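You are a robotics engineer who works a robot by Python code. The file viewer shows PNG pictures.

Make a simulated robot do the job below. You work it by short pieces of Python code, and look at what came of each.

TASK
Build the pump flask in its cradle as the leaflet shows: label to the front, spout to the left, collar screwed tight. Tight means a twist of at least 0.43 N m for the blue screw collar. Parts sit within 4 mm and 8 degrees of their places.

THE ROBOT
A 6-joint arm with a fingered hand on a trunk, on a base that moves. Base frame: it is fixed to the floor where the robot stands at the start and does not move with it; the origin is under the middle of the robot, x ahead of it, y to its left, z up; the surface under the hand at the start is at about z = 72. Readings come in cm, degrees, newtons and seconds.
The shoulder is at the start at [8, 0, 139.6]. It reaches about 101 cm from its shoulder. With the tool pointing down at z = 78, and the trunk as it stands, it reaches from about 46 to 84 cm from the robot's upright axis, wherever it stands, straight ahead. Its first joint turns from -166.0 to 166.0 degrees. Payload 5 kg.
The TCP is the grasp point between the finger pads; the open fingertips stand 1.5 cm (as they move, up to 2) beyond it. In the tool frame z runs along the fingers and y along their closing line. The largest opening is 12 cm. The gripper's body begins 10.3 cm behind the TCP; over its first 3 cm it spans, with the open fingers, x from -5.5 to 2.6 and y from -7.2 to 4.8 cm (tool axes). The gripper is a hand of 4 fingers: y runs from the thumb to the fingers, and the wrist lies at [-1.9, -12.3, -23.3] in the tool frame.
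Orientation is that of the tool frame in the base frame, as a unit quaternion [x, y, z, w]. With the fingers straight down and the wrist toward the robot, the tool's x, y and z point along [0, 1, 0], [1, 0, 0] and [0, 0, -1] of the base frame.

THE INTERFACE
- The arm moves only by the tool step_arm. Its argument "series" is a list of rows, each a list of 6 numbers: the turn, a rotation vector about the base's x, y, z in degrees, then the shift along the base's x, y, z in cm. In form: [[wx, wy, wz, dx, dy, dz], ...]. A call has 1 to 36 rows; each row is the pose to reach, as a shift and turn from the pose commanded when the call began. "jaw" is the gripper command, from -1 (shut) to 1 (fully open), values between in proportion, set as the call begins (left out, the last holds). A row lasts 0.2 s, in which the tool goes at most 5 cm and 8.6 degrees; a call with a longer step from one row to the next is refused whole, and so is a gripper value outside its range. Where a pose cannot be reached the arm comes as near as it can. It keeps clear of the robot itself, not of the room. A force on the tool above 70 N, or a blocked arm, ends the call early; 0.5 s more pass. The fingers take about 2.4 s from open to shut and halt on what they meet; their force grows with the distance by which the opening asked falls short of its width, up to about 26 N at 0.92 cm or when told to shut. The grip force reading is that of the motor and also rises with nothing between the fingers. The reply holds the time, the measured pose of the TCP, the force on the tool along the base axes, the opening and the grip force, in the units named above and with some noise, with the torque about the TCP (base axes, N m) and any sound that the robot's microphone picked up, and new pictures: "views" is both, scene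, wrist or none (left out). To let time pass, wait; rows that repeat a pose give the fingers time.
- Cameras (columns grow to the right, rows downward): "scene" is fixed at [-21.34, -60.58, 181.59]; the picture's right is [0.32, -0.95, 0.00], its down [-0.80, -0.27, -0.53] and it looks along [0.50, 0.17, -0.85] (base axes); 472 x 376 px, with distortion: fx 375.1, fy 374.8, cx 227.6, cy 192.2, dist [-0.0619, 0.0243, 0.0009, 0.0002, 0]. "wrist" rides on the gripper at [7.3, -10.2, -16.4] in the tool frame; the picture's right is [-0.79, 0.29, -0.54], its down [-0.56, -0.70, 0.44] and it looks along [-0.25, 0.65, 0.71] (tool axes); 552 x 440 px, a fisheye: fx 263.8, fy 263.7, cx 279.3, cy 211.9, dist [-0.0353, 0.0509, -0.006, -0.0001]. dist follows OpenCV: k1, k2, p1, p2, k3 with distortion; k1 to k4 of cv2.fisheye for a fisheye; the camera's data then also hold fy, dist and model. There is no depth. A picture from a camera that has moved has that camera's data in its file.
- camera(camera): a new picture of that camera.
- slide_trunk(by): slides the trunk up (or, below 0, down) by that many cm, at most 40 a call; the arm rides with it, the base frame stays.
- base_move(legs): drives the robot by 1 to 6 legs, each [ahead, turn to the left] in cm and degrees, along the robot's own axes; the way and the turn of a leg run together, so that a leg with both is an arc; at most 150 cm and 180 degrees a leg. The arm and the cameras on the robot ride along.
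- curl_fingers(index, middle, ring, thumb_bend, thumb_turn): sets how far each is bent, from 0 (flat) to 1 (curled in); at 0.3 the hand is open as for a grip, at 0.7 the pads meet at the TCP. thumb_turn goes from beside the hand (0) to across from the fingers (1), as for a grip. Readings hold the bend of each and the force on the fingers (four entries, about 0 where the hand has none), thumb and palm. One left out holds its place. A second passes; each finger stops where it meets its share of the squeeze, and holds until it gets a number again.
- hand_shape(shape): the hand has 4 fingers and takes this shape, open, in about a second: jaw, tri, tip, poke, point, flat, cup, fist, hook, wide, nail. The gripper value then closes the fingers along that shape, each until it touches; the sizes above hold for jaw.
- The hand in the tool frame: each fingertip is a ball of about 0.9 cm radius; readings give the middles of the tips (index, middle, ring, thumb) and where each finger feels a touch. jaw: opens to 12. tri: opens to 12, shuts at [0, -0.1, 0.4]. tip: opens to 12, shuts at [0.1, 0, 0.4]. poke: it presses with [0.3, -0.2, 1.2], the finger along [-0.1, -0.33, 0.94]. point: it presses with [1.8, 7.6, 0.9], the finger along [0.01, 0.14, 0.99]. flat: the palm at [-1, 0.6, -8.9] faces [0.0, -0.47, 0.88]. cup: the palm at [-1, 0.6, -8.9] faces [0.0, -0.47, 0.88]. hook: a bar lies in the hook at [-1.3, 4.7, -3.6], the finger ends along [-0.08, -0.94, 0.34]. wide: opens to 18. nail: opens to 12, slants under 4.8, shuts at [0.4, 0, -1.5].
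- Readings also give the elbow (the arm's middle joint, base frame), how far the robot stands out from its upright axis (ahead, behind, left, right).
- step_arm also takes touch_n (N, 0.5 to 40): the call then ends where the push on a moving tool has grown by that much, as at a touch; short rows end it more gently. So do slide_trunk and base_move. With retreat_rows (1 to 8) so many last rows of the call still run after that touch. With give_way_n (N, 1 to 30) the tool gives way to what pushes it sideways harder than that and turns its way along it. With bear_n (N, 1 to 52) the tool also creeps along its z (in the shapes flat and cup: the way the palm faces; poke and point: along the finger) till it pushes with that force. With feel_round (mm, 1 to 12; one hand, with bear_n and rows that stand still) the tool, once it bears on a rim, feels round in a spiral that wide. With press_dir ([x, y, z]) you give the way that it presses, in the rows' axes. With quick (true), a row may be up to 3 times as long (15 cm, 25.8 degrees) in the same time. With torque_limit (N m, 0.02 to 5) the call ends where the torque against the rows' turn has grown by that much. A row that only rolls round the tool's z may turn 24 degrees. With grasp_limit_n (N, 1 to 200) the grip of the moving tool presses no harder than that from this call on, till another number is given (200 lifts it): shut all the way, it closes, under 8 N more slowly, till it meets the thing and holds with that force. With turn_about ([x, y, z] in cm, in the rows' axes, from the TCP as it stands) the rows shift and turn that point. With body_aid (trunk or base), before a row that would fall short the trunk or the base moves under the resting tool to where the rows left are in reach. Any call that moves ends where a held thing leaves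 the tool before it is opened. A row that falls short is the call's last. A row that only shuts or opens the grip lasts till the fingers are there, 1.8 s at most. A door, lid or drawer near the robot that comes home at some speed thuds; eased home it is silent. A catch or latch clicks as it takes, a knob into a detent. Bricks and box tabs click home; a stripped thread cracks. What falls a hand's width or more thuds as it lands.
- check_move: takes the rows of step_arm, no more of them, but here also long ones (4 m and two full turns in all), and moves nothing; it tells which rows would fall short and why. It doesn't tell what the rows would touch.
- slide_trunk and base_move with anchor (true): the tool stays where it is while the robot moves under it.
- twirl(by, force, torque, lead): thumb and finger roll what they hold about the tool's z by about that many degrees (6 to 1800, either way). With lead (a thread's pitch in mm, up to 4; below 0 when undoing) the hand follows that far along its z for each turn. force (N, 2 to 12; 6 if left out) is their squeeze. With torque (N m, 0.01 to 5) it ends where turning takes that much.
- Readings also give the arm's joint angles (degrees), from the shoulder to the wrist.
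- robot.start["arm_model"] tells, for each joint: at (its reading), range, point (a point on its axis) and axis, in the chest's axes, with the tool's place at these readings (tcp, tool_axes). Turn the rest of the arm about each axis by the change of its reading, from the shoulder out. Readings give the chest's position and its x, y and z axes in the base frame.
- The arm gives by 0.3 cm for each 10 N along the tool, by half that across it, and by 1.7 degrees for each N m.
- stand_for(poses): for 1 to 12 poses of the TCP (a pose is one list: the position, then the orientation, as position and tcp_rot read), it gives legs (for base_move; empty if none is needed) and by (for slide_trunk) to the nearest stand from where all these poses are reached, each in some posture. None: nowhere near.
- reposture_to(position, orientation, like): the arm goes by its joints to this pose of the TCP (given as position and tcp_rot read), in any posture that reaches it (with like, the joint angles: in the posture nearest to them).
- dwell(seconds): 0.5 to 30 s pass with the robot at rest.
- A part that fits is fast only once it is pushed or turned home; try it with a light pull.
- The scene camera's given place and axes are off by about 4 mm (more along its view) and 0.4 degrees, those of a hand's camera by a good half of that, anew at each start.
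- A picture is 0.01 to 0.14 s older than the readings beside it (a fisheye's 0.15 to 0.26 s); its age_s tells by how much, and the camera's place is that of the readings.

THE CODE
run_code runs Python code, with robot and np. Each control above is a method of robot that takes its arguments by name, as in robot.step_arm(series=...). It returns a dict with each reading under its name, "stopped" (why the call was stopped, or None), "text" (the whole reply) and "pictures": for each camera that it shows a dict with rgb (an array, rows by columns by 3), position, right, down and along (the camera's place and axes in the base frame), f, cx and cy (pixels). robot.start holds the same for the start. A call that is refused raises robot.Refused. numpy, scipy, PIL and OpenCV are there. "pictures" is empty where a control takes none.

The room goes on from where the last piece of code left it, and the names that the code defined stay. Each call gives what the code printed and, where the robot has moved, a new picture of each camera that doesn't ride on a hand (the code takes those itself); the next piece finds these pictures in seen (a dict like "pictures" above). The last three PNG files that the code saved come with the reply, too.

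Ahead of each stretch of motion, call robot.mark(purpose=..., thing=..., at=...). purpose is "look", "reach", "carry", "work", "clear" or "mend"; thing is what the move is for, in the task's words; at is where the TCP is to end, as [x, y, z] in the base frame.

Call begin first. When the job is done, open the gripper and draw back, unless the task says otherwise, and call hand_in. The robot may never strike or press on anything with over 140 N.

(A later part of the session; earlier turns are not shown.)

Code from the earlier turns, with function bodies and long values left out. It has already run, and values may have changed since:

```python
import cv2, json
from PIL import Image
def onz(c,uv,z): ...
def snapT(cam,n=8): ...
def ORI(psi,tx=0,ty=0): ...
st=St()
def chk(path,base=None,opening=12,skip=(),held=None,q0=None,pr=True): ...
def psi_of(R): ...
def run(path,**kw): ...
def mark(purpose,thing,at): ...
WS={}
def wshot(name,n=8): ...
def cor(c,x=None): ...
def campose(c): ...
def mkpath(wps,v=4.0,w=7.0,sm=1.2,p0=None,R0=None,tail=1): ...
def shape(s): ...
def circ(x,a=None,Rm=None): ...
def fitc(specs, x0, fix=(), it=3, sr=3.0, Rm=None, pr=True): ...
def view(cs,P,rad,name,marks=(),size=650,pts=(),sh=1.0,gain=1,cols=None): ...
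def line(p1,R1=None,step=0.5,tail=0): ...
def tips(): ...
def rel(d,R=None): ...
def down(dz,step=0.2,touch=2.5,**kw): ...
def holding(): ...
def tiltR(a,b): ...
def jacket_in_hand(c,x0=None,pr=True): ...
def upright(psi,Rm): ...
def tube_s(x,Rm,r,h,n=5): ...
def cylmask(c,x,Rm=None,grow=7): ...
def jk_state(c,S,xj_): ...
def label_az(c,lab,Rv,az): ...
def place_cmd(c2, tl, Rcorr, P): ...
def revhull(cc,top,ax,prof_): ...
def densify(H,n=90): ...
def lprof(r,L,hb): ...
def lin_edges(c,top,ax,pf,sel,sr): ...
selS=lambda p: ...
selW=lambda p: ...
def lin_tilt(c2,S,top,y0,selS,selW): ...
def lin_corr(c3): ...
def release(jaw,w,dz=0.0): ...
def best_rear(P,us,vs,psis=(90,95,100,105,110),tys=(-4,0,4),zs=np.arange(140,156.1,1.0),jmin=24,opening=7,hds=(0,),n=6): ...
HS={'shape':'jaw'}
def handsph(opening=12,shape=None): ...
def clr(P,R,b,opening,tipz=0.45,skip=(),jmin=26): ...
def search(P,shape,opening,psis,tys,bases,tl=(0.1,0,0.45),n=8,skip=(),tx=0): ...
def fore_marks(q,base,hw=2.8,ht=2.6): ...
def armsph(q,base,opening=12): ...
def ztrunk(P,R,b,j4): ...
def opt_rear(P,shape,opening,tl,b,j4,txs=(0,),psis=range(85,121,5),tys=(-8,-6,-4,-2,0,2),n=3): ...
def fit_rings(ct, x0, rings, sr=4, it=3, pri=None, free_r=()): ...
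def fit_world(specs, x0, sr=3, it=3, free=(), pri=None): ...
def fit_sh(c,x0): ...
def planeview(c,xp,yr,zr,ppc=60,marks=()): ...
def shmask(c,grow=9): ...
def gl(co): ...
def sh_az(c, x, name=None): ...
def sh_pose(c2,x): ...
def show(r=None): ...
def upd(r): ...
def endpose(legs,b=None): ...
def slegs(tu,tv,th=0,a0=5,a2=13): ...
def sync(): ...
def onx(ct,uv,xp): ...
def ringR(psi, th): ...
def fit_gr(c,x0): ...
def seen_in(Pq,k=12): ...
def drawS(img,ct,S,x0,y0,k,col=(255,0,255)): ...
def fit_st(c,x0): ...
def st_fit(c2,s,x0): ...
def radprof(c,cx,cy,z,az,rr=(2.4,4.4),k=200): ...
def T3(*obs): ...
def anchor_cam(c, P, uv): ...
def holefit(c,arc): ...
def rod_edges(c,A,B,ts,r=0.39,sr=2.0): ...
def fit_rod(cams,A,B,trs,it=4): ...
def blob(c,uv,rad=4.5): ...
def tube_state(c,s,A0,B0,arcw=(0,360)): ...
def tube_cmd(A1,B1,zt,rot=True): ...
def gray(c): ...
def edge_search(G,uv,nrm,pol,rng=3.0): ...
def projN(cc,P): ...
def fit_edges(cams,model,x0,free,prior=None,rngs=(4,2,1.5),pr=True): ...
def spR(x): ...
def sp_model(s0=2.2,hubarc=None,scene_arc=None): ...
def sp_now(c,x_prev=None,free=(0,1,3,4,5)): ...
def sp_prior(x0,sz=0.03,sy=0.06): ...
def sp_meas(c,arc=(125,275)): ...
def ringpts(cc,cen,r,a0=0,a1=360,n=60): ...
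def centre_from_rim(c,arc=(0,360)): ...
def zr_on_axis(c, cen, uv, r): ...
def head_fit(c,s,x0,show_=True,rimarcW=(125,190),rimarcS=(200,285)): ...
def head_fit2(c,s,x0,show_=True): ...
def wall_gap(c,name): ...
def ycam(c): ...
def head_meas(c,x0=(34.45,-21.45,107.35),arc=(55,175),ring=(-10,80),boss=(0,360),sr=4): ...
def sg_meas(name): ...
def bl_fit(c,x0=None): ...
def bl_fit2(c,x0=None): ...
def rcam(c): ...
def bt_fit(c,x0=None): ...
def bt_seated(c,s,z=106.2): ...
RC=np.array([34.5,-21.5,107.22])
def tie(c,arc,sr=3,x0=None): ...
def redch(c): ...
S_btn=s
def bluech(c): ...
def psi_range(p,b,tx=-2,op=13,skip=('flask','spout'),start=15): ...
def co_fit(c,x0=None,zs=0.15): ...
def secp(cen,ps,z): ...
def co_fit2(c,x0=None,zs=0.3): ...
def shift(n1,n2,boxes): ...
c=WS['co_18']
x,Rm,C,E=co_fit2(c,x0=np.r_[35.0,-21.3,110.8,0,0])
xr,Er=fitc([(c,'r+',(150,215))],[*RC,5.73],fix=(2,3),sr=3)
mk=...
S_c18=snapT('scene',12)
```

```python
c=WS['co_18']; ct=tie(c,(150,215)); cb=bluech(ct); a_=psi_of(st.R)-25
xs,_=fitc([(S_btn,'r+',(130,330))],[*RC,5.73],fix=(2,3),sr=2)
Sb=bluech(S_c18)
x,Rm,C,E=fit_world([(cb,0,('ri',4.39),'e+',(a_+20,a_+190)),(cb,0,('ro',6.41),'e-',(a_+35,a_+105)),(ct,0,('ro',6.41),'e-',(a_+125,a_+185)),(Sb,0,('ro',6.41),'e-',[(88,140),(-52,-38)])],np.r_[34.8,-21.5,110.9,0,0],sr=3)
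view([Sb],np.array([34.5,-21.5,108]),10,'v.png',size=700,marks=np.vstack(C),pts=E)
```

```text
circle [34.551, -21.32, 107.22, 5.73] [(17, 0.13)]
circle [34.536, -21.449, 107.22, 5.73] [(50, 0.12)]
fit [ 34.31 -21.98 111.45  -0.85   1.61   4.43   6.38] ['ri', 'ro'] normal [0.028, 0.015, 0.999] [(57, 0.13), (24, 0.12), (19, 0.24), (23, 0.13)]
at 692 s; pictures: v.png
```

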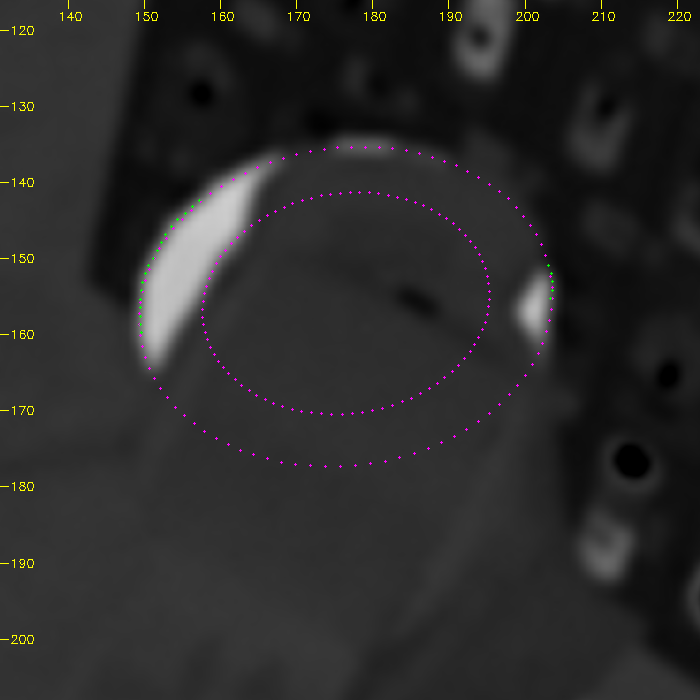

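```python
for cc_,nm in((c,'raw'),(ct,'tied')):
  cb=bluech(cc_)
  for fr in(0,1):
    ri=('ri',4.39) if fr else 4.39; ro=('ro',6.41) if fr else 6.41
    x,Rm,C,E=fit_world([(cb,0,ri,'e+',(a_+20,a_+190)),(cb,0,ro,'e-',(a_+35,a_+105)),(cc_,0,ro,'e-',(a_+125,a_+185)),(Sb,0,ro,'e-',[(75,140),(-52,-38),(34,50)])],np.r_[34.7,-21.6,111.0,0,0],sr=2.5)
view([Sb,cb],np.array([34.5,-21.5,109]),9,'v.png',size=750,marks=np.vstack(C),pts=E)
tips()
```

```text
fit [ 34.83 -21.48 110.97  -0.72   0.43] [] normal [0.007, 0.013, 1.0] [(57, 0.25), (24, 0.24), (19, 0.26), (33, 0.12)]
fit [ 34.69 -21.6  111.12  -0.8    0.85   4.43   6.41] ['ri', 'ro'] normal [0.015, 0.014, 1.0] [(57, 0.13), (24, 0.13), (19, 0.13), (33, 0.13)]
fit [ 34.73 -21.68 111.01  -0.42   0.67] [] normal [0.012, 0.007, 1.0] [(57, 0.25), (24, 0.26), (19, 0.23), (33, 0.38)]
fit [ 34.37 -21.92 111.37  -0.72   1.43   4.42   6.37] ['ri', 'ro'] normal [0.025, 0.013, 1.0] [(57, 0.13), (24, 0.12), (19, 0.14), (33, 0.25)]
tips tool [[0.48, 1.44, -1.49], [-1.2, -0.33, -6.92], [-3.42, -0.42, -7.82], [0.32, -1.97, -1.58]]
tips world [[31.5, -23.91, 111.19], [30.85, -27.07, 116.19], [31.95, -29.11, 116.8], [28.7, -25.86, 110.95]]
at 692 s; pictures: v.png
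```

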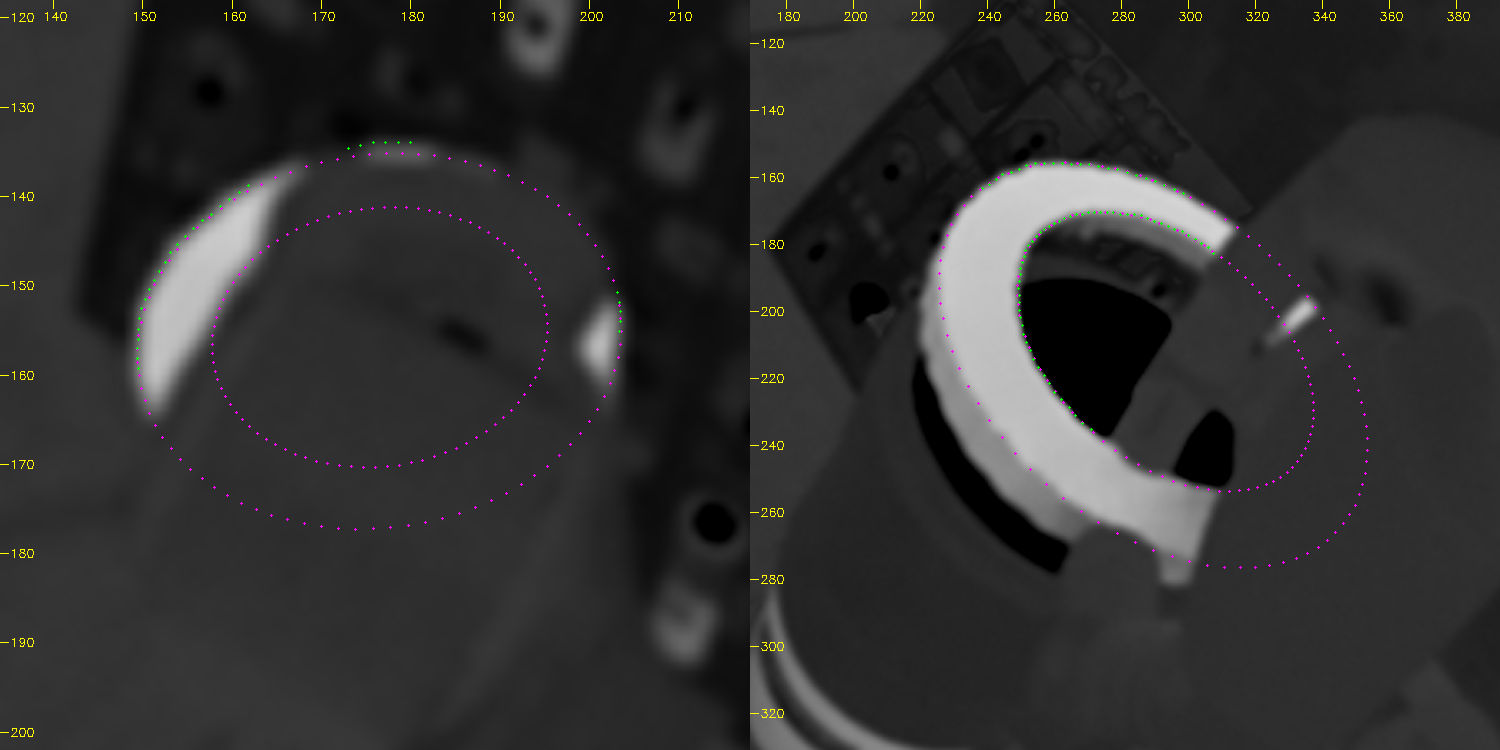

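```python
mark('carry','collar',[30.3,-24.8,107.2])
p=st.cp+[-0.22,0.08,-1.7]
r=run(line(p,step=0.35,tail=3),touch_n=2.5); print(r['stopped'])
c=wshot('co_19',10); S_c19=snapT('scene',12); Sb=bluech(S_c19); cb=bluech(c)
for fr in(0,1):
    ri=('ri',4.39) if fr else 4.42; ro=('ro',6.41) if fr else 6.41
    x,Rm,C,E=fit_world([(cb,0,ri,'e+',(a_+20,a_+190)),(cb,0,ro,'e-',(a_+35,a_+105)),(c,0,ro,'e-',(a_+125,a_+185)),(Sb,0,ro,'e-',[(75,140),(-52,-38),(34,50)])],np.r_[34.5,-21.5,109.4,0,0],sr=2.5)
xr,Er=fitc([(c,'r+',(150,215))],[*RC,5.73],fix=(2,3),sr=3)
view([S_c19,c],np.array([34.5,-21.5,108.5]),8,'v.png',size=800,marks=np.vstack(C),pts=E+Er)
```

```text
t693.3 p [ 30.42 -24.61 107.7 ] psi 32.1 z [0.01, 0.151, -0.988] F [ 0.32 -0.   -0.2 ] M [-0.03 -0.01 -0.04] w 1.32 g 8.1 ff [6.6, 0.0, 0.1, 0.0, 6.5, 0.0] stop: None | []
None
fit [ 34.52 -21.45 109.34  -1.1    0.86] [] normal [0.015, 0.019, 1.0] [(57, 0.13), (24, 0.25), (19, 0.23), (33, 0.25)]
fit [ 34.47 -21.43 109.37  -0.97   0.61   4.38   6.36] ['ri', 'ro'] normal [0.011, 0.017, 1.0] [(57, 0.12), (24, 0.22), (19, 0.14), (33, 0.24)]
circle [34.257, -21.394, 107.22, 5.73] [(13, 0.43)]
at 693 s; pictures: scene, v.png
```

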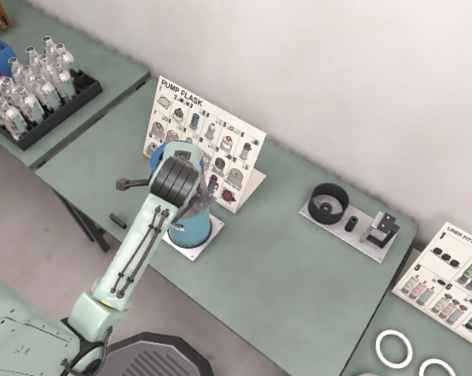

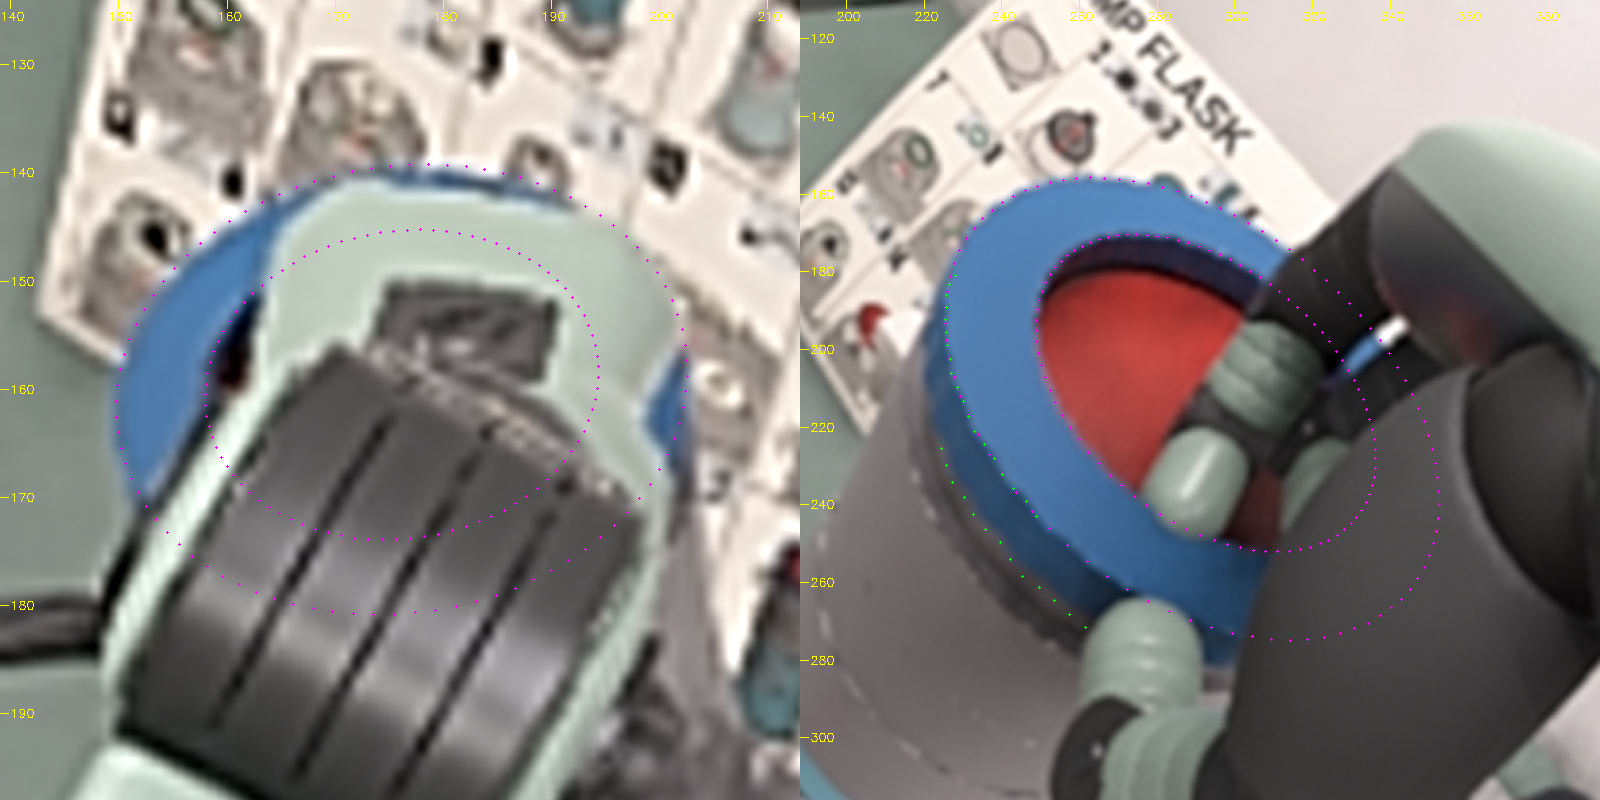

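```python
z0=st.p[2]
r=down(1.3,step=0.12,touch=2.0); print(r['stopped'],st.p[2]-z0); 
c=wshot('co_20',10); S_c20=snapT('scene',12); Sb=bluech(S_c20); cb=bluech(c)
x,Rm,C,E=fit_world([(cb,0,4.42,'e+',(a_+20,a_+190)),(cb,0,6.41,'e-',(a_+35,a_+105)),(c,0,6.41,'e-',(a_+125,a_+185)),(Sb,0,6.41,'e-',[(75,140),(-52,-38),(34,50)])],np.r_[34.5,-21.5,109.35+st.p[2]-z0,0,0],sr=3.5)
view([S_c20,c],np.array([34.5,-21.5,108.5]),8,'v.png',size=800,marks=np.vstack(C),pts=E); tips(); print(st.r.get('touch'))
```

```text
t695.4 p [ 30.16 -24.76 107.11] psi 32.1 z [0.012, 0.152, -0.988] F [-0.73  0.29  0.6 ] M [-0.02  0.    0.02] w 1.36 g 7.8 ff [8.0, 0.0, 0.0, 0.0, 6.7, 0.0] stop: stopped in row 8: the force on the tool changed by as much as was asked; the commanded pose now lies on the row's line, as far along as the tool got | []
stopped in row 8: the force on the tool changed by as much as was asked; the commanded pose now lies on the row's line, as far along as the tool got -0.5900000000000034
fit [ 34.36 -21.47 108.9   -0.61   0.04] [] normal [0.001, 0.011, 1.0] [(57, 0.13), (24, 0.14), (19, 0.24), (33, 0.26)]
tips tool [[0.48, 1.44, -1.49], [-1.2, -0.33, -6.92], [-3.42, -0.42, -7.82], [0.32, -1.97, -1.58]]
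tips world [[31.14, -23.75, 108.82], [30.47, -26.92, 113.81], [31.57, -28.96, 114.42], [28.34, -25.7, 108.57]]
[[0.47, 0.78, -1.48], None, None, [0.29, -1.21, -1.51]]
at 695 s; pictures: scene, v.png
```

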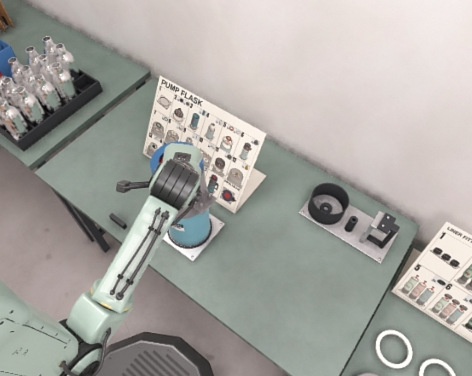

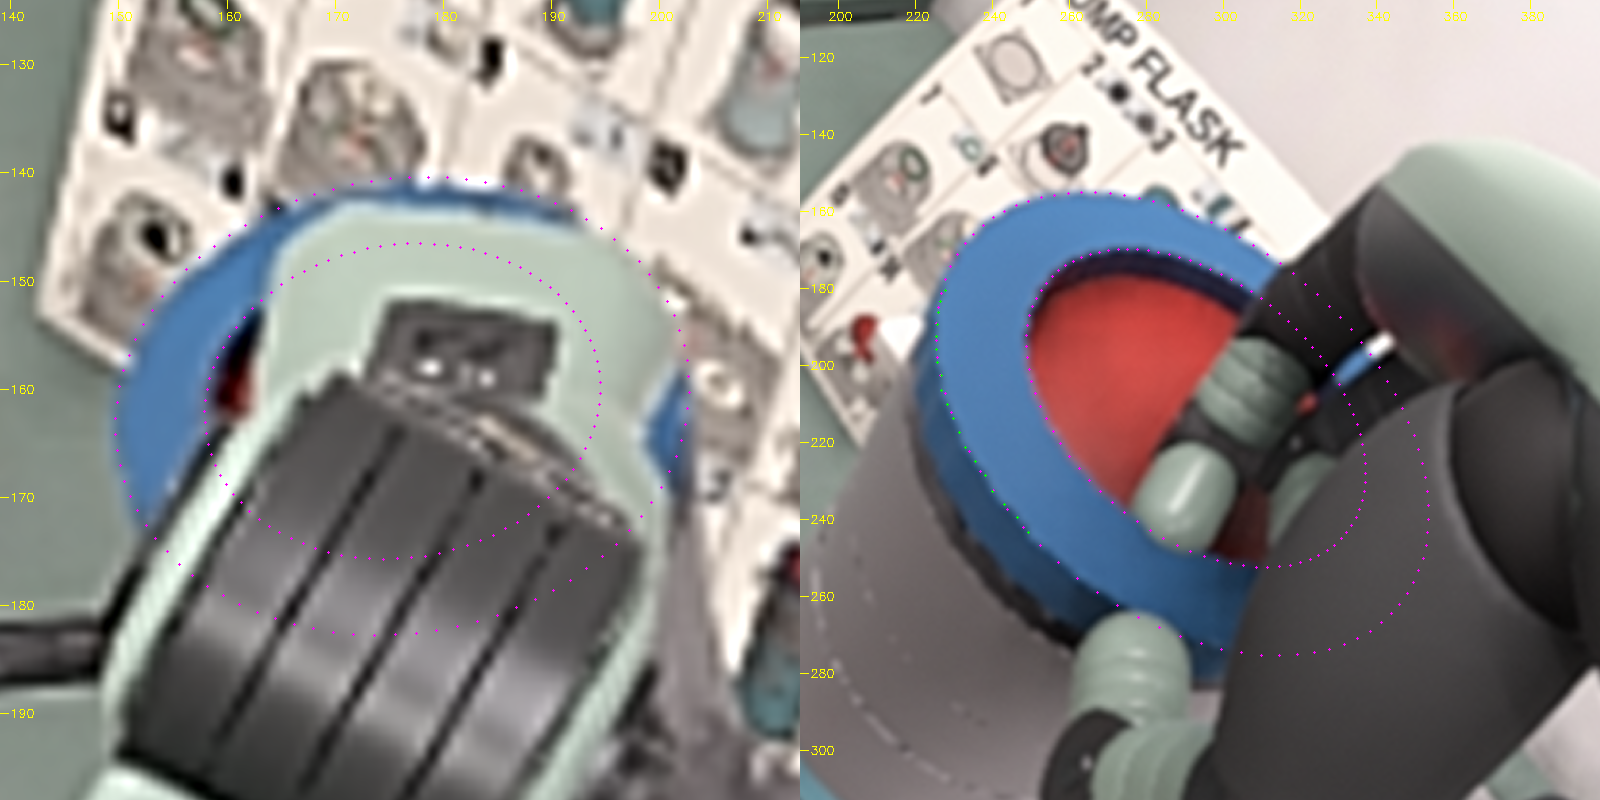

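```python
mark('clear','collar',[30.3,-24.7,111.5])
run([rel([0.05,0,0.0]),rel([0.05,0,0.1]),rel([0.05,0,0.2])],jaw=-0.55); print(st.r['fingertips'],st.r.get('sound'))
c=wshot('co_21',8); view([c],np.array([34.5,-21.5,108.5]),8,'v.png',size=900)
```

```text
t697.3 p [ 30.28 -24.9  107.35] psi 32.1 z [0.012, 0.152, -0.988] F [-0.12  0.38  0.5 ] M [ 0.02 -0.04  0.  ] w 2.78 g 0.0 ff [0.8, 0.0, 0.1, 0.0, 0.0, 0.1] stop: None | []
[[0.42, 2.34, -1.5], [-1.27, -0.45, -5.57], [-3.36, -0.84, -6.59], [0.28, -2.36, -1.59]] None
at 697 s; pictures: scene, v.png
```

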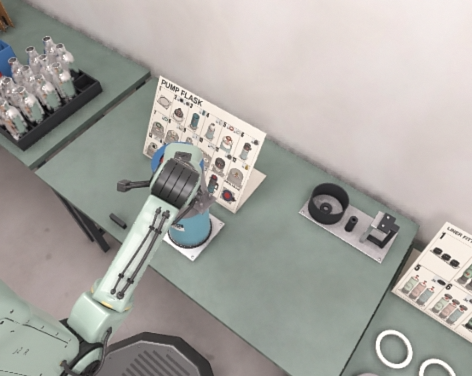

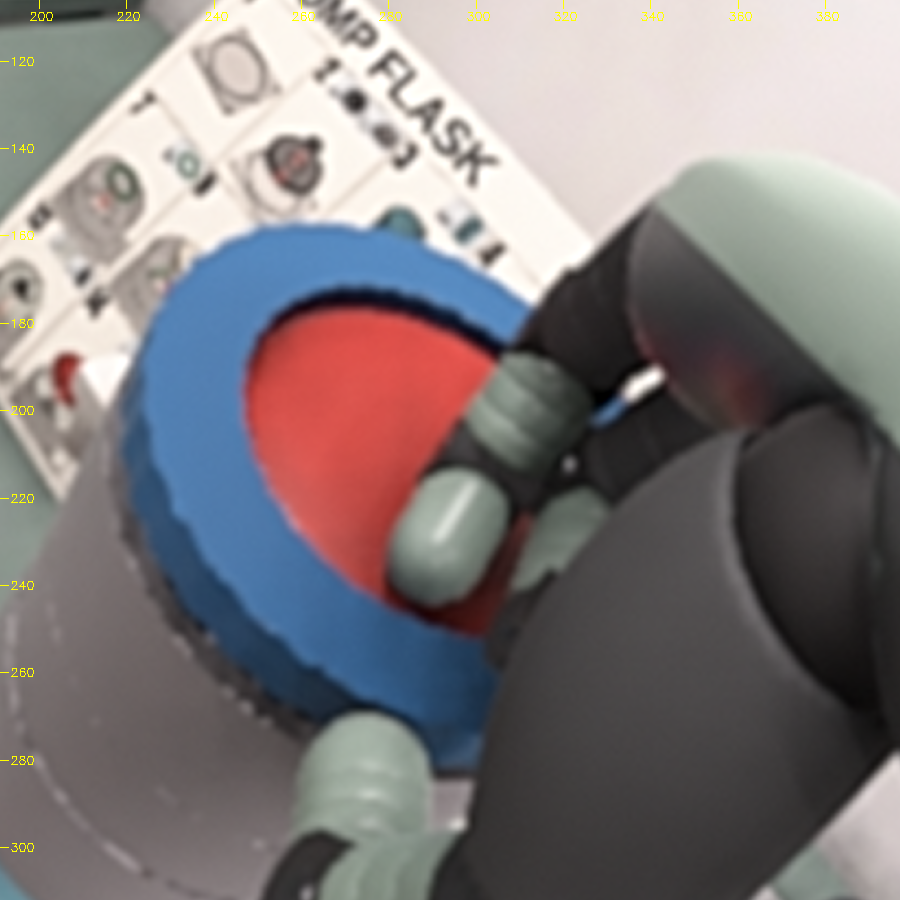

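```python
AX=np.array([34.55,-21.6])
def colp(psi,z,cen=None,off=(-0.4,-0.1),tx=-2):
    cen=AX if cen is None else cen
    R=ORI(psi,tx,0); p=np.r_[cen[:2],z]-R@np.array([off[0],off[1],0]); p[2]=z; return p,R
p1,R1=colp(80,112.8)
P=mkpath([rel([0,0,2.0]),(p1,R1)],v=2.0,w=7,tail=3)
print(len(P)); chk(P)
print(psi_range(np.r_[AX,107.6],st.base))
```

```text
15
rows 15 bad [] col 5.6 maxdq 4.7 qend [  -5.   15.    0.  113.   41. -112.  -55.] 
   [(('hand', 'flask'), (-0.9, 1)), (('hand', 'spout'), (8.6, 0)), (('hand', 'bracket'), (9.4, 0)), (('arm', 'flask'), (16.4, 14)), (('arm', 'bracket'), (22.6, 11))]
[-49, 91]
at 697 s; pictures: none, as the robot has not moved
```

```python
mark('reach','collar',colp(80,107.9)[0])
r=run(P)
c=wshot('co_22',10); S_c22=snapT('scene',12)
view([S_c22,c],np.array([34.5,-21.5,107.5]),9,'v.png',size=800)
```

```text
t700.5 p [ 34.25 -21.33 112.9 ] psi 80.2 z [0.005, 0.036, -0.999] F [-0.22 -0.28  0.  ] M [0.01 0.   0.  ] w 2.77 g 0.0 ff [0.0, 0.0, 0.0, 0.1, 0.0, 0.0] stop: None | []
at 701 s; pictures: scene, v.png
```

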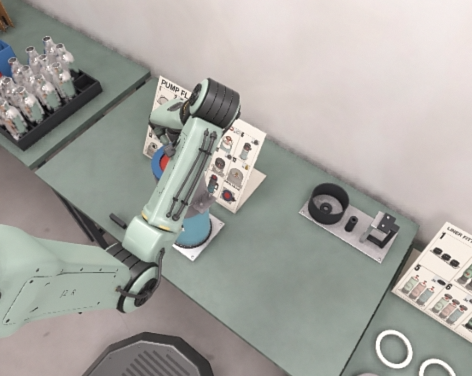

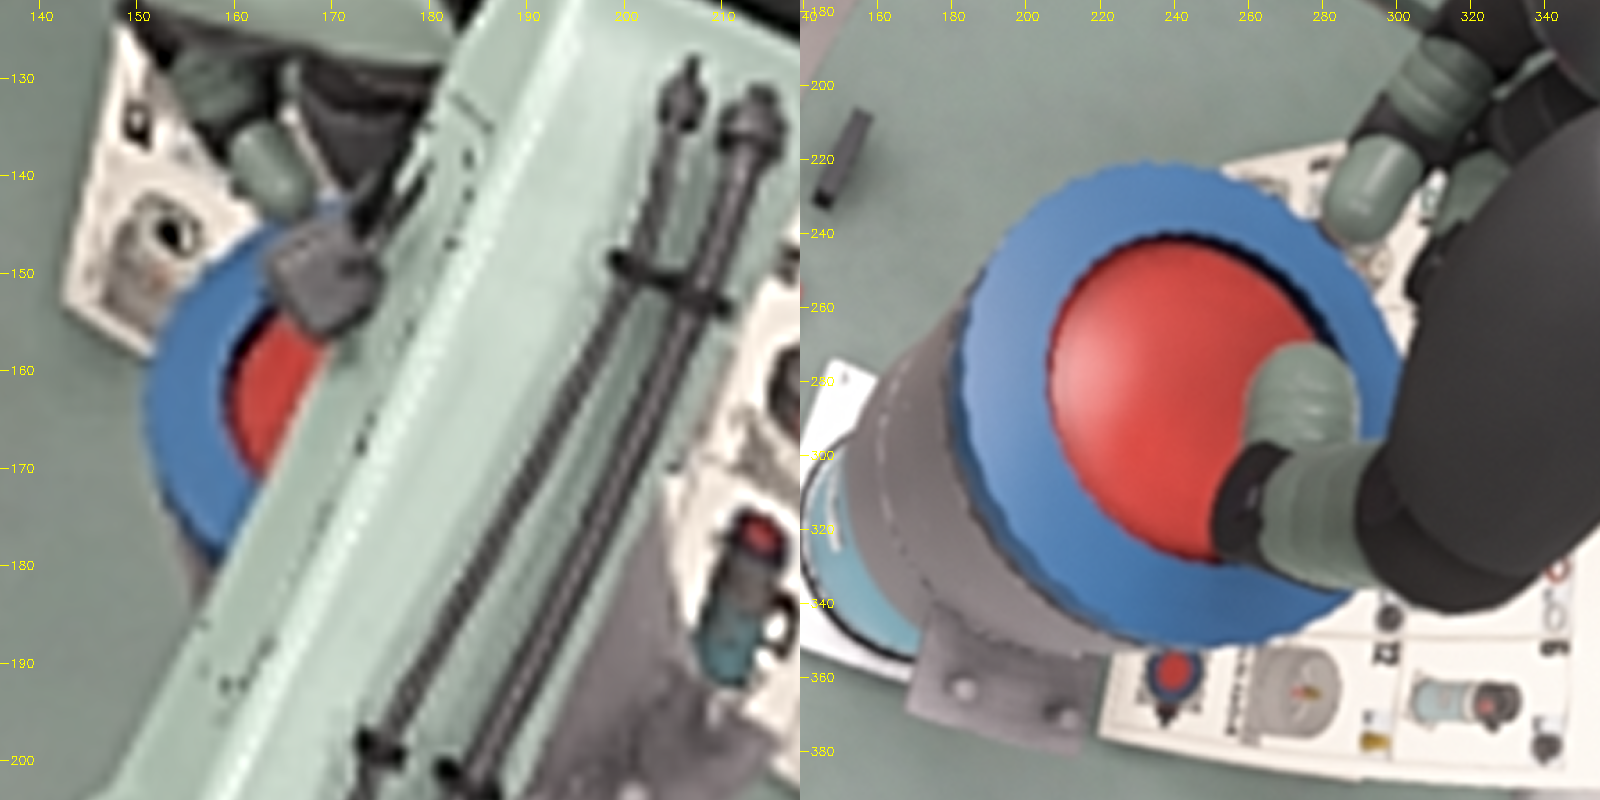

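```python
c=WS['co_22']; cb=bluech(c)
x,Rm,C,E=fit_world([(cb,0,4.41,'e+',(60,240)),(cb,0,6.41,'e-',[(40,150),(-85,-50)])],np.r_[34.5,-21.45,108.4,0,0],sr=4)
view([c],np.array([34.5,-23.5,105.5]),11,'v.png',size=1100,marks=np.vstack(C),pts=E)
for uv in [(183.5,363),(211.5,371)]:
    P_=onz(cor(c),np.array(uv),98.85); print(P_, np.degrees(np.arctan2(P_[1]-x[1],P_[0]-x[0])))
print(campose(cor(c))[0]-st.p)
```

```text
fit [ 34.5  -21.36 107.95   0.95   0.44] [] normal [0.008, -0.017, 1.0] [(49, 0.13), (49, 0.22)]
[ 32.54 -29.8   98.85] -103.02116788720963
[ 35.94 -29.85  98.85] -80.37050575658414
[-0.01 -0.01  0.02]
at 701 s; pictures: v.png
```

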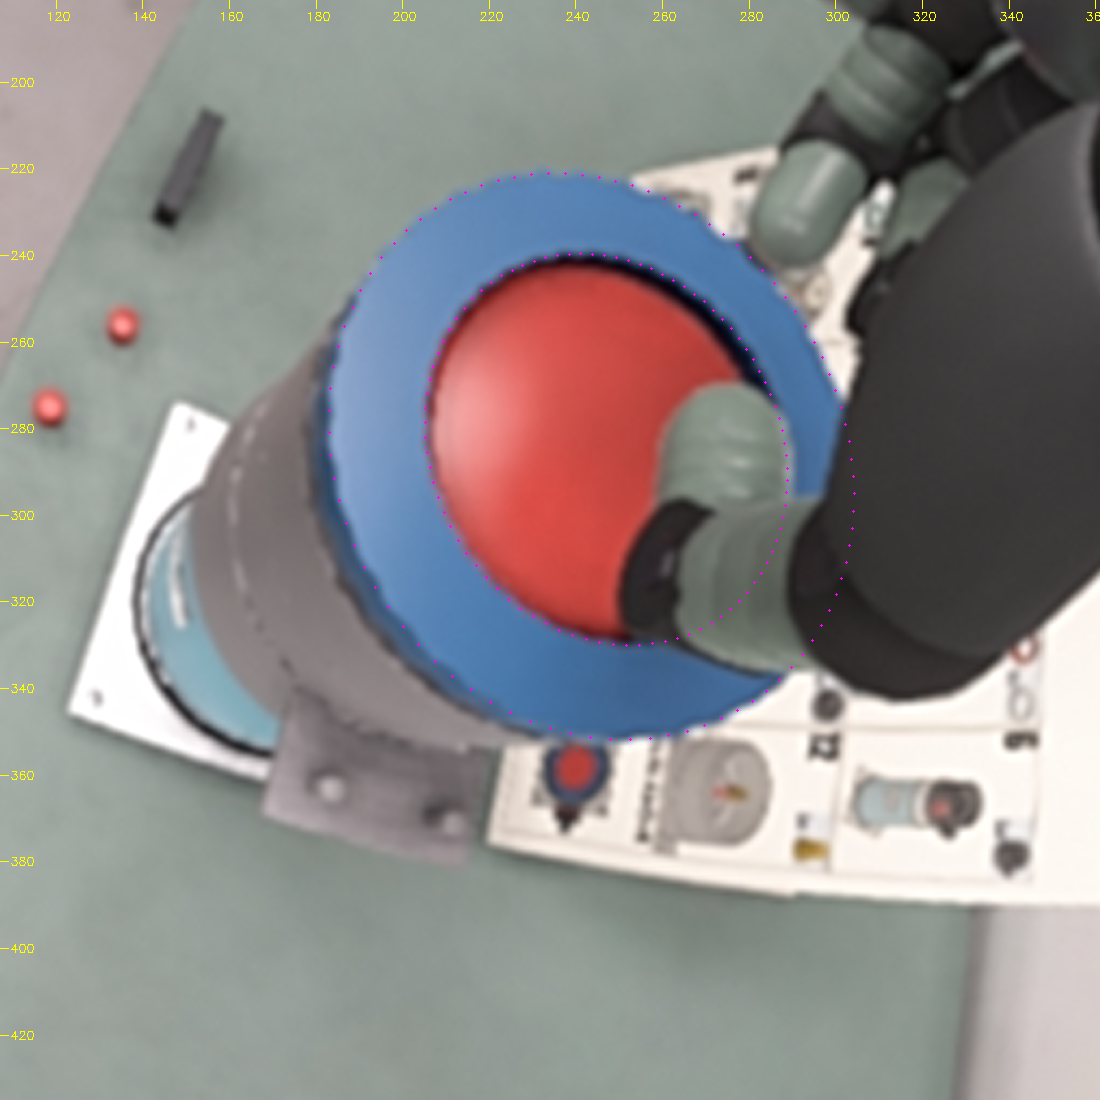

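```python
Sb=bluech(S_c22)
x,Rm,C,E=fit_world([(cb,0,4.41,'e+',(60,240)),(cb,0,6.41,'e-',[(40,150),(-85,-50)]),(Sb,0,6.41,'e-',(85,150)),(Sb,0,4.41,'e+',(90,180))],np.r_[34.5,-21.45,108.1,0,0],sr=3)
view([S_c22,c],np.array([34.5,-21.5,107.5]),8,'v.png',size=700,marks=np.vstack(C),pts=E)
c=WS['co_21']; cb=bluech(c); a_=7
x2,Rm,C,E=fit_world([(cb,0,4.41,'e+',(a_+20,a_+190)),(cb,0,6.41,'e-',(a_+35,a_+105)),(c,0,6.41,'e-',(a_+125,a_+185))],np.r_[34.5,-21.45,108.2,0,0],sr=4)
cb2=bluech(WS['co_22'])
x3,Rm,C,E=fit_world([(cb,0,4.41,'e+',(a_+20,a_+190)),(cb,0,6.41,'e-',(a_+35,a_+105)),(cb2,0,4.41,'e+',(60,240)),(cb2,0,6.41,'e-',[(40,150),(-85,-50)])],np.r_[34.5,-21.45,108.2,0,0],sr=4)
```

```text
fit [ 34.51 -21.36 107.94   1.23   0.6 ] [] normal [0.01, -0.022, 1.0] [(48, 0.25), (49, 0.23), (22, 0.26), (30, 0.25)]
fit [ 34.84 -21.13 107.92   1.1   -0.71] [] normal [-0.012, -0.019, 1.0] [(51, 0.15), (24, 0.24), (19, 0.31)]
fit [ 34.49 -21.38 107.99   1.38   1.39] [] normal [0.024, -0.024, 0.999] [(56, 0.62), (16, 1.68), (46, 0.26), (49, 0.24)]
at 701 s; pictures: v.png
```

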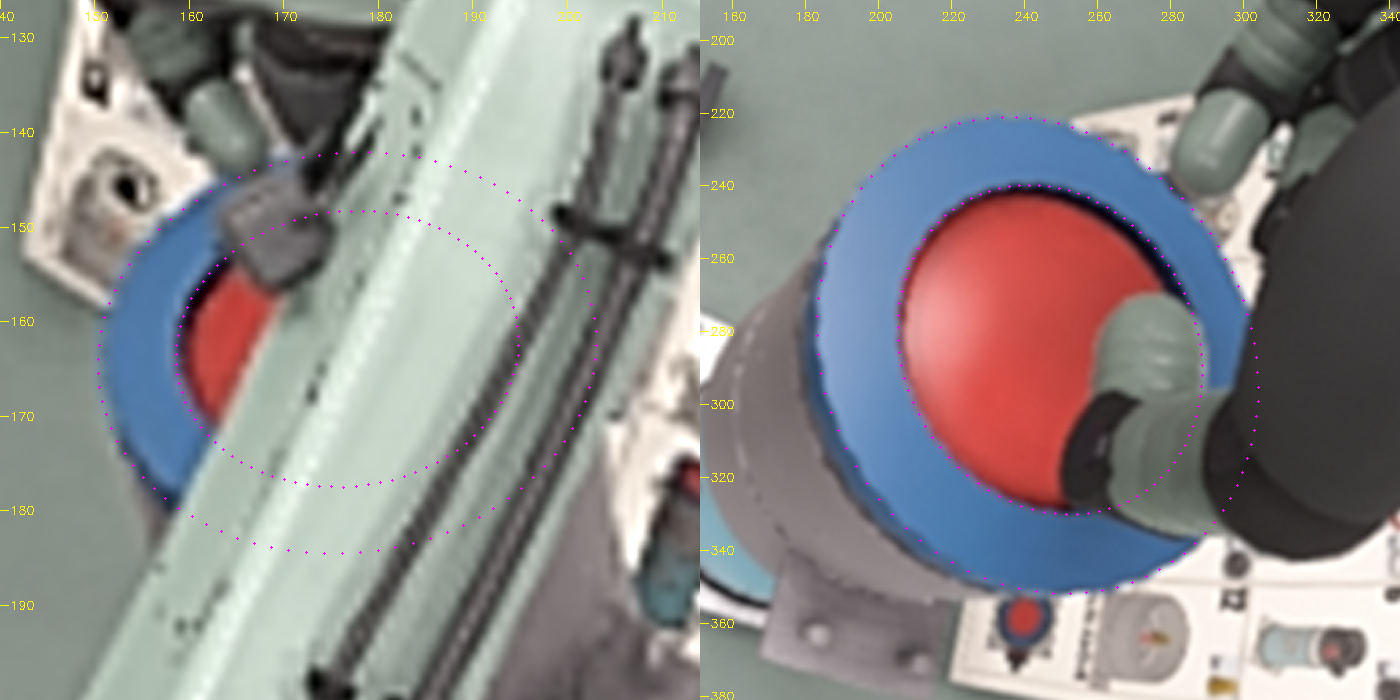

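```python
AX=np.array([34.55,-21.48])
shape('wide'); HS['shape']='wide'
p1,R1=colp(84,107.55)
P=mkpath([(colp(84,110.5)[0],R1),(p1,R1,1.2)],v=2.0,w=7,tail=2)
r=run(P,jaw=0.62); T=tips()
print(np.hypot(*(T[:,:2]-AX).T).round(2))
c=wshot('co_23',8); view([c],np.array([34.5,-21.5,107.5]),11,'v.png',size=900)
```

```text
t701.4 p [ 34.24 -21.31 112.9 ] psi 80.3 z [0.005, 0.036, -0.999] F [ 0.73  0.66 -0.4 ] M [-0.    0.01  0.  ] w 17.16 g 0.1 ff [0.0, 0.0, 0.0, 0.0, 0.1, 0.0] stop: None | []
[[0.68, 9.64, -1.78], [-1.43, 9.22, -1.37], [-3.63, 9.44, -2.03], [-0.08, -9.84, -1.57]] [0.16, 0.2, 0.16, 0.0, 1.0]
t703.6 p [ 34.2  -21.22 107.59] psi 84.0 z [0.002, 0.038, -0.999] F [0.33 1.26 0.  ] M [-0.02  0.02  0.  ] w 14.53 g 0.1 ff [0.0, 0.0, 0.0, 0.1, 0.0, 0.0] stop: None | []
tips tool [[0.78, 8.23, -0.38], [-1.37, 8.19, -0.33], [-3.55, 8.19, -0.75], [-0.02, -8.32, -0.5]]
tips world [[34.24, -12.96, 108.23], [36.37, -13.23, 108.17], [38.54, -13.47, 108.59], [33.31, -29.5, 107.72]]
[8.52 8.45 8.95 8.12]
at 704 s; pictures: scene, v.png
```

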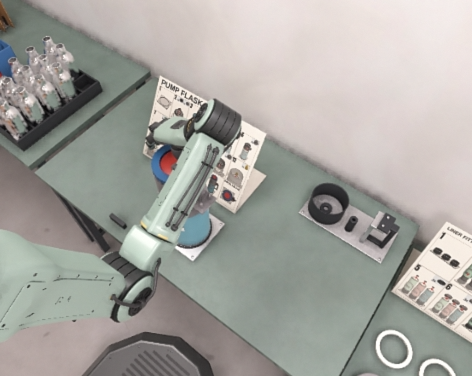

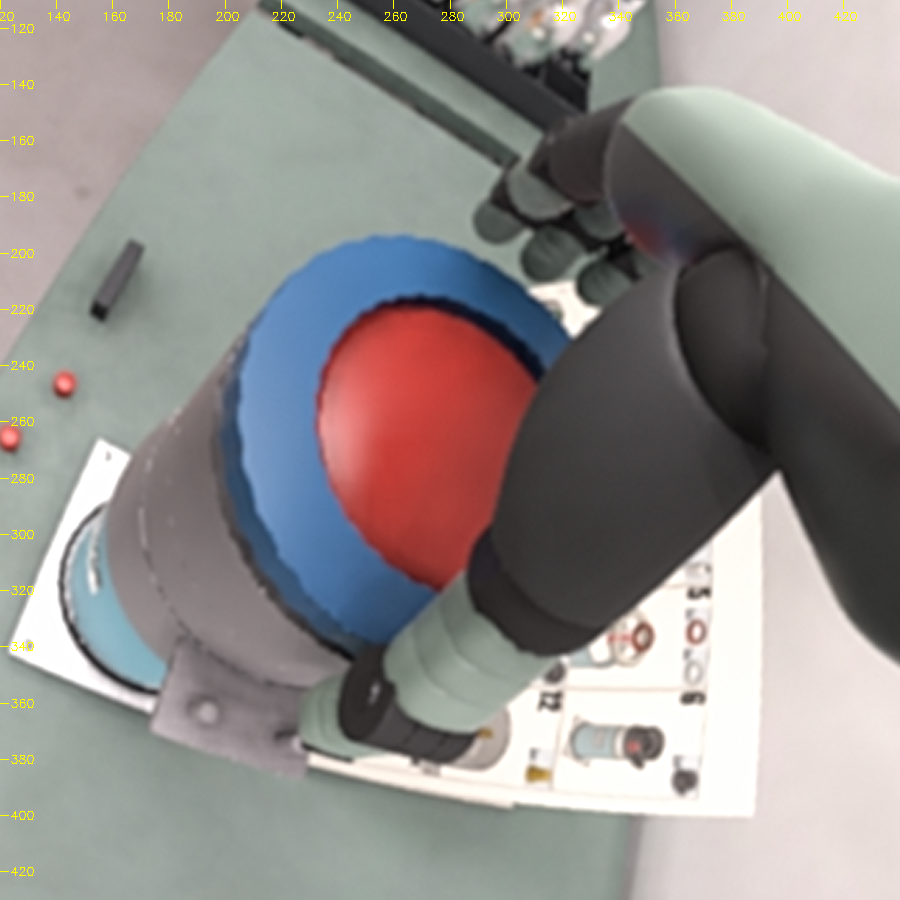

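```python
p1=st.cp+[0,-0.08,-0.25]
r=run([(p1,st.cR)]*6,jaw=-1,grasp_limit_n=14); T=tips(); print(np.hypot(*(T[:,:2]-AX).T).round(2)); print(st.r.get('touch'),st.r.get('mean force'))
c=wshot('co_24',8); view([c],np.array([34.5,-21.5,107.5]),11,'v.png',size=900)
cb=bluech(c); x,Rm,C,E=fit_world([(cb,0,4.41,'e+',(60,240)),(cb,0,6.41,'e-',[(95,150)])],np.r_[34.5,-21.4,108.0,0,0],sr=4)
```

```text
t705.3 p [ 34.18 -21.33 107.4 ] psi 84.0 z [0.0, 0.038, -0.999] F [-0.73 -0.97  2.8 ] M [-0.15 -0.01  0.02] w 12.68 g 14.1 ff [5.7, 2.0, 0.0, 0.0, 8.7, 0.1] stop: None | []
tips tool [[0.74, 7.0, 0.35], [-1.42, 6.86, 0.47], [-3.56, 6.37, -0.03], [-0.01, -7.39, -0.1]]
tips world [[34.06, -14.18, 107.31], [36.2, -14.54, 107.18], [38.27, -15.27, 107.65], [33.31, -28.58, 107.22]]
[7.31 7.13 7.24 7.21]
[[0.85, 5.97, -0.81], [-1.37, 5.98, 0.37], None, [-0.09, -6.62, -0.67]] [0.54, 0.6, 0.95]
fit [ 34.58 -20.61 106.85   4.75   6.16] [] normal [0.107, -0.082, 0.991] [(54, 0.43), (18, 0.36)]
at 705 s; pictures: scene, v.png
```

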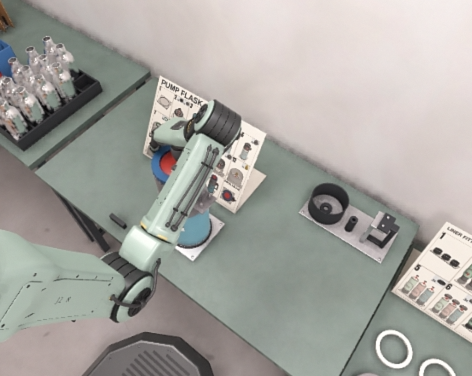

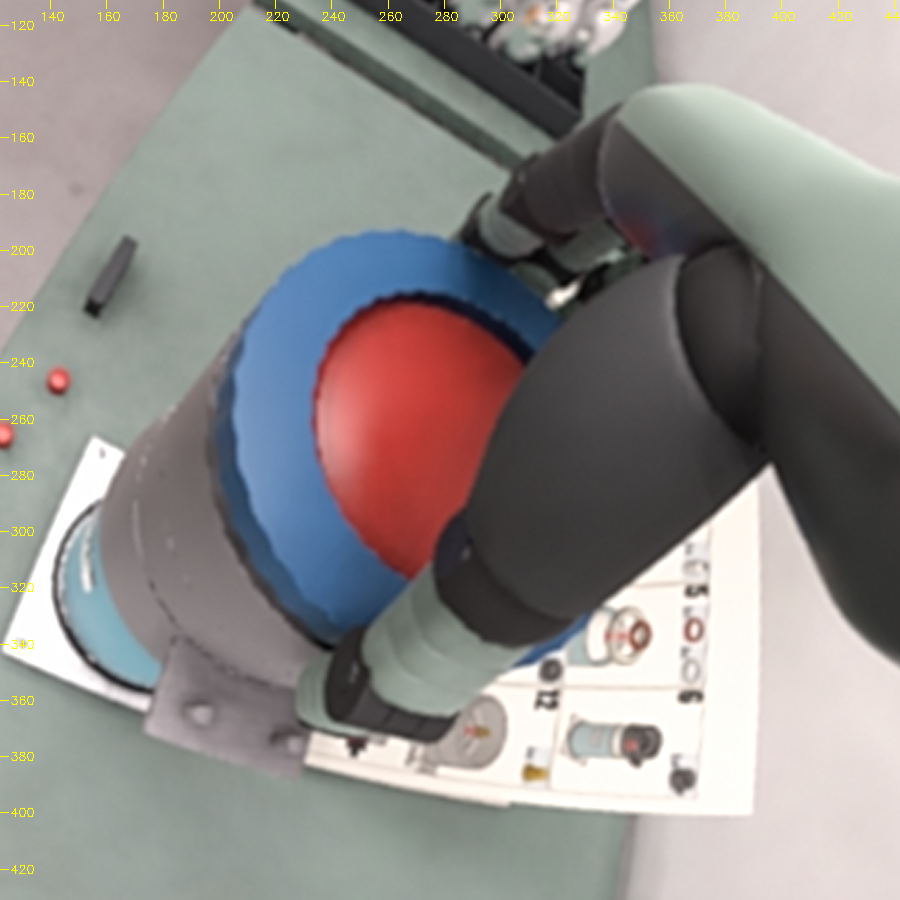

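```python
o=[]
for n in('co_23','co_24'):
    c=WS[n]; cb=bluech(c)
    x,Rm,C,E=fit_world([(cb,0,4.41,'e+',(65,215)),(cb,0,6.41,'e-',[(95,150)]),(c,0,6.41,'e-',[(170,235)])],np.r_[34.5,-21.4,108.0,0,0],sr=3)
    view([c],np.array([34.5,-21.5,107.5]),8,'v_%s.png'%n,size=900,marks=np.vstack(C),pts=E,gain=1.3)
```

```text
fit [ 34.49 -21.34 108.09   0.7   -0.01] [] normal [-0.0, -0.012, 1.0] [(50, 0.21), (19, 0.26), (22, 0.37)]
fit [ 34.17 -21.73 108.35  -3.03   4.53] [] normal [0.079, 0.053, 0.995] [(48, 0.31), (9, 0.84), (21, 0.42)]
at 705 s; pictures: v_co_23.png, v_co_24.png
```

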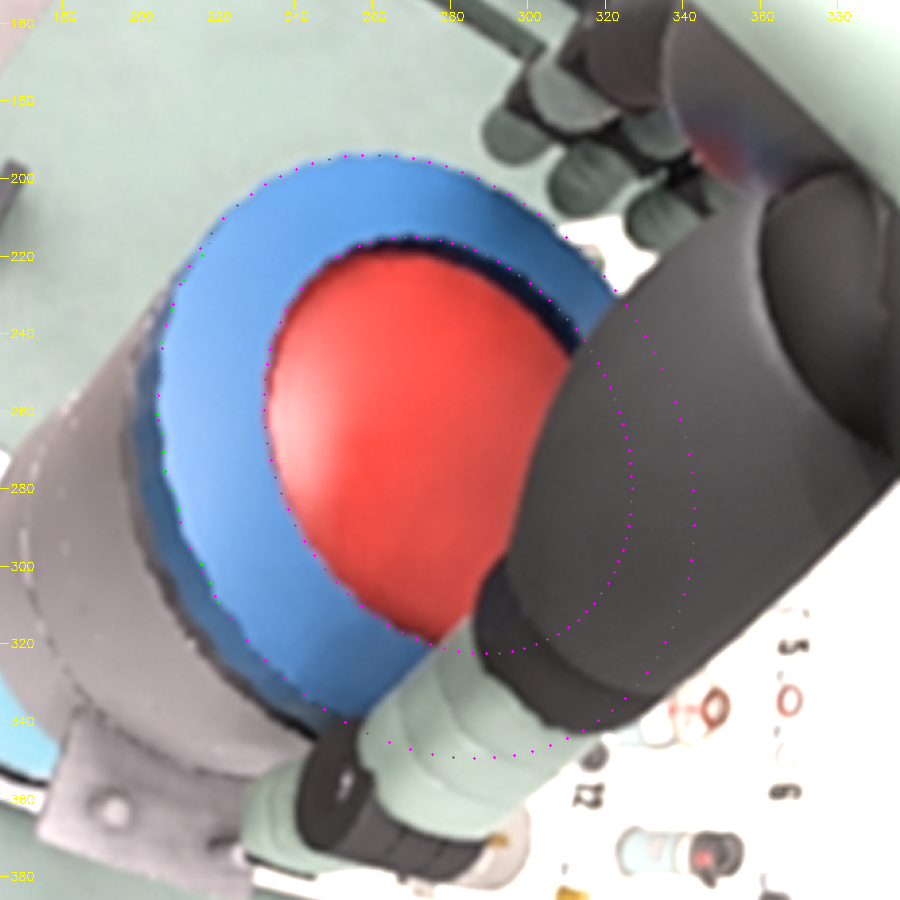

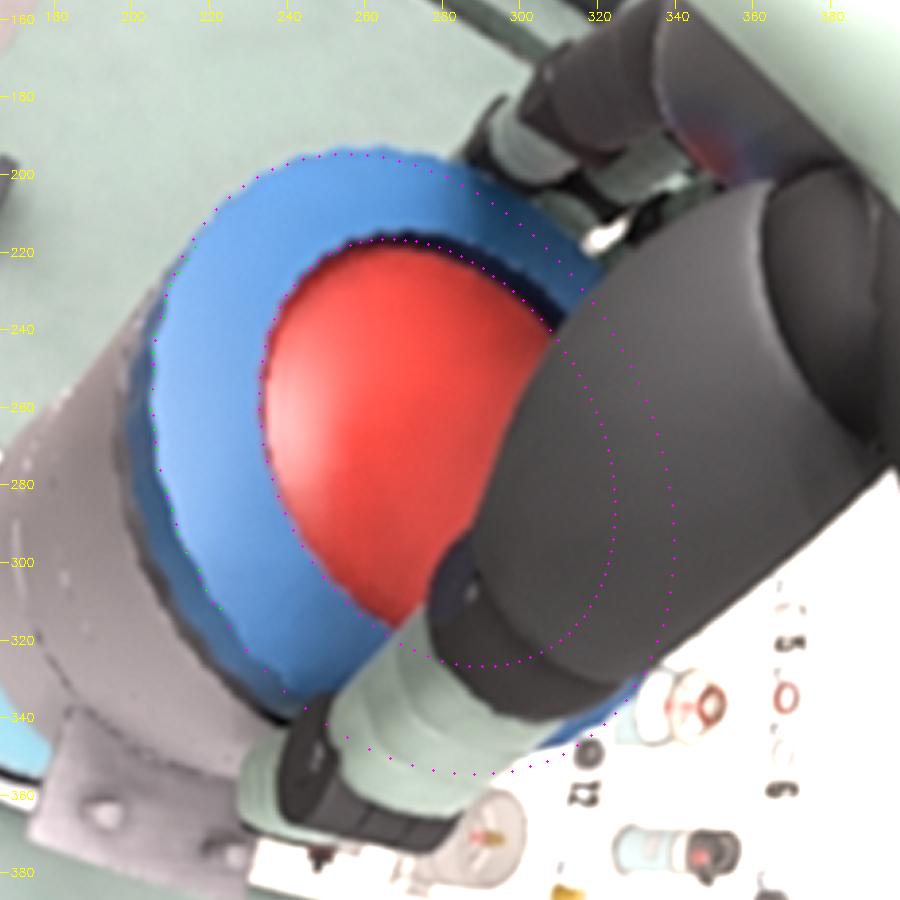

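```python
c=WS['co_24']; cb=bluech(c); x0=np.r_[34.49,-21.34,108.09,0.7,0]; Rm0=tiltR(0.7,0)
C0=[circ(np.r_[x0[:3],4.41],None,Rm0),circ(np.r_[x0[:3],6.41],None,Rm0)]
view([c],np.array([34.5,-21.5,107.5]),8,'v.png',size=900,marks=np.vstack(C0),gain=1.3)
x,Rm,C,E=fit_world([(cb,0,4.41,'e+',(75,215)),(cb,0,6.41,'e-',[(100,150),(-72,-52)]),(c,0,6.41,'e-',[(170,230)])],x0,sr=4,it=4)
view([c],np.array([34.5,-21.5,107.5]),8,'v2.png',size=900,marks=np.vstack(C),pts=E,gain=1.3)
```

```text
fit [ 34.3  -21.47 108.35   0.74   0.19] [] normal [0.003, -0.013, 1.0] [(47, 0.25), (23, 0.25), (19, 0.38)]
at 705 s; pictures: v.png, v2.png
```

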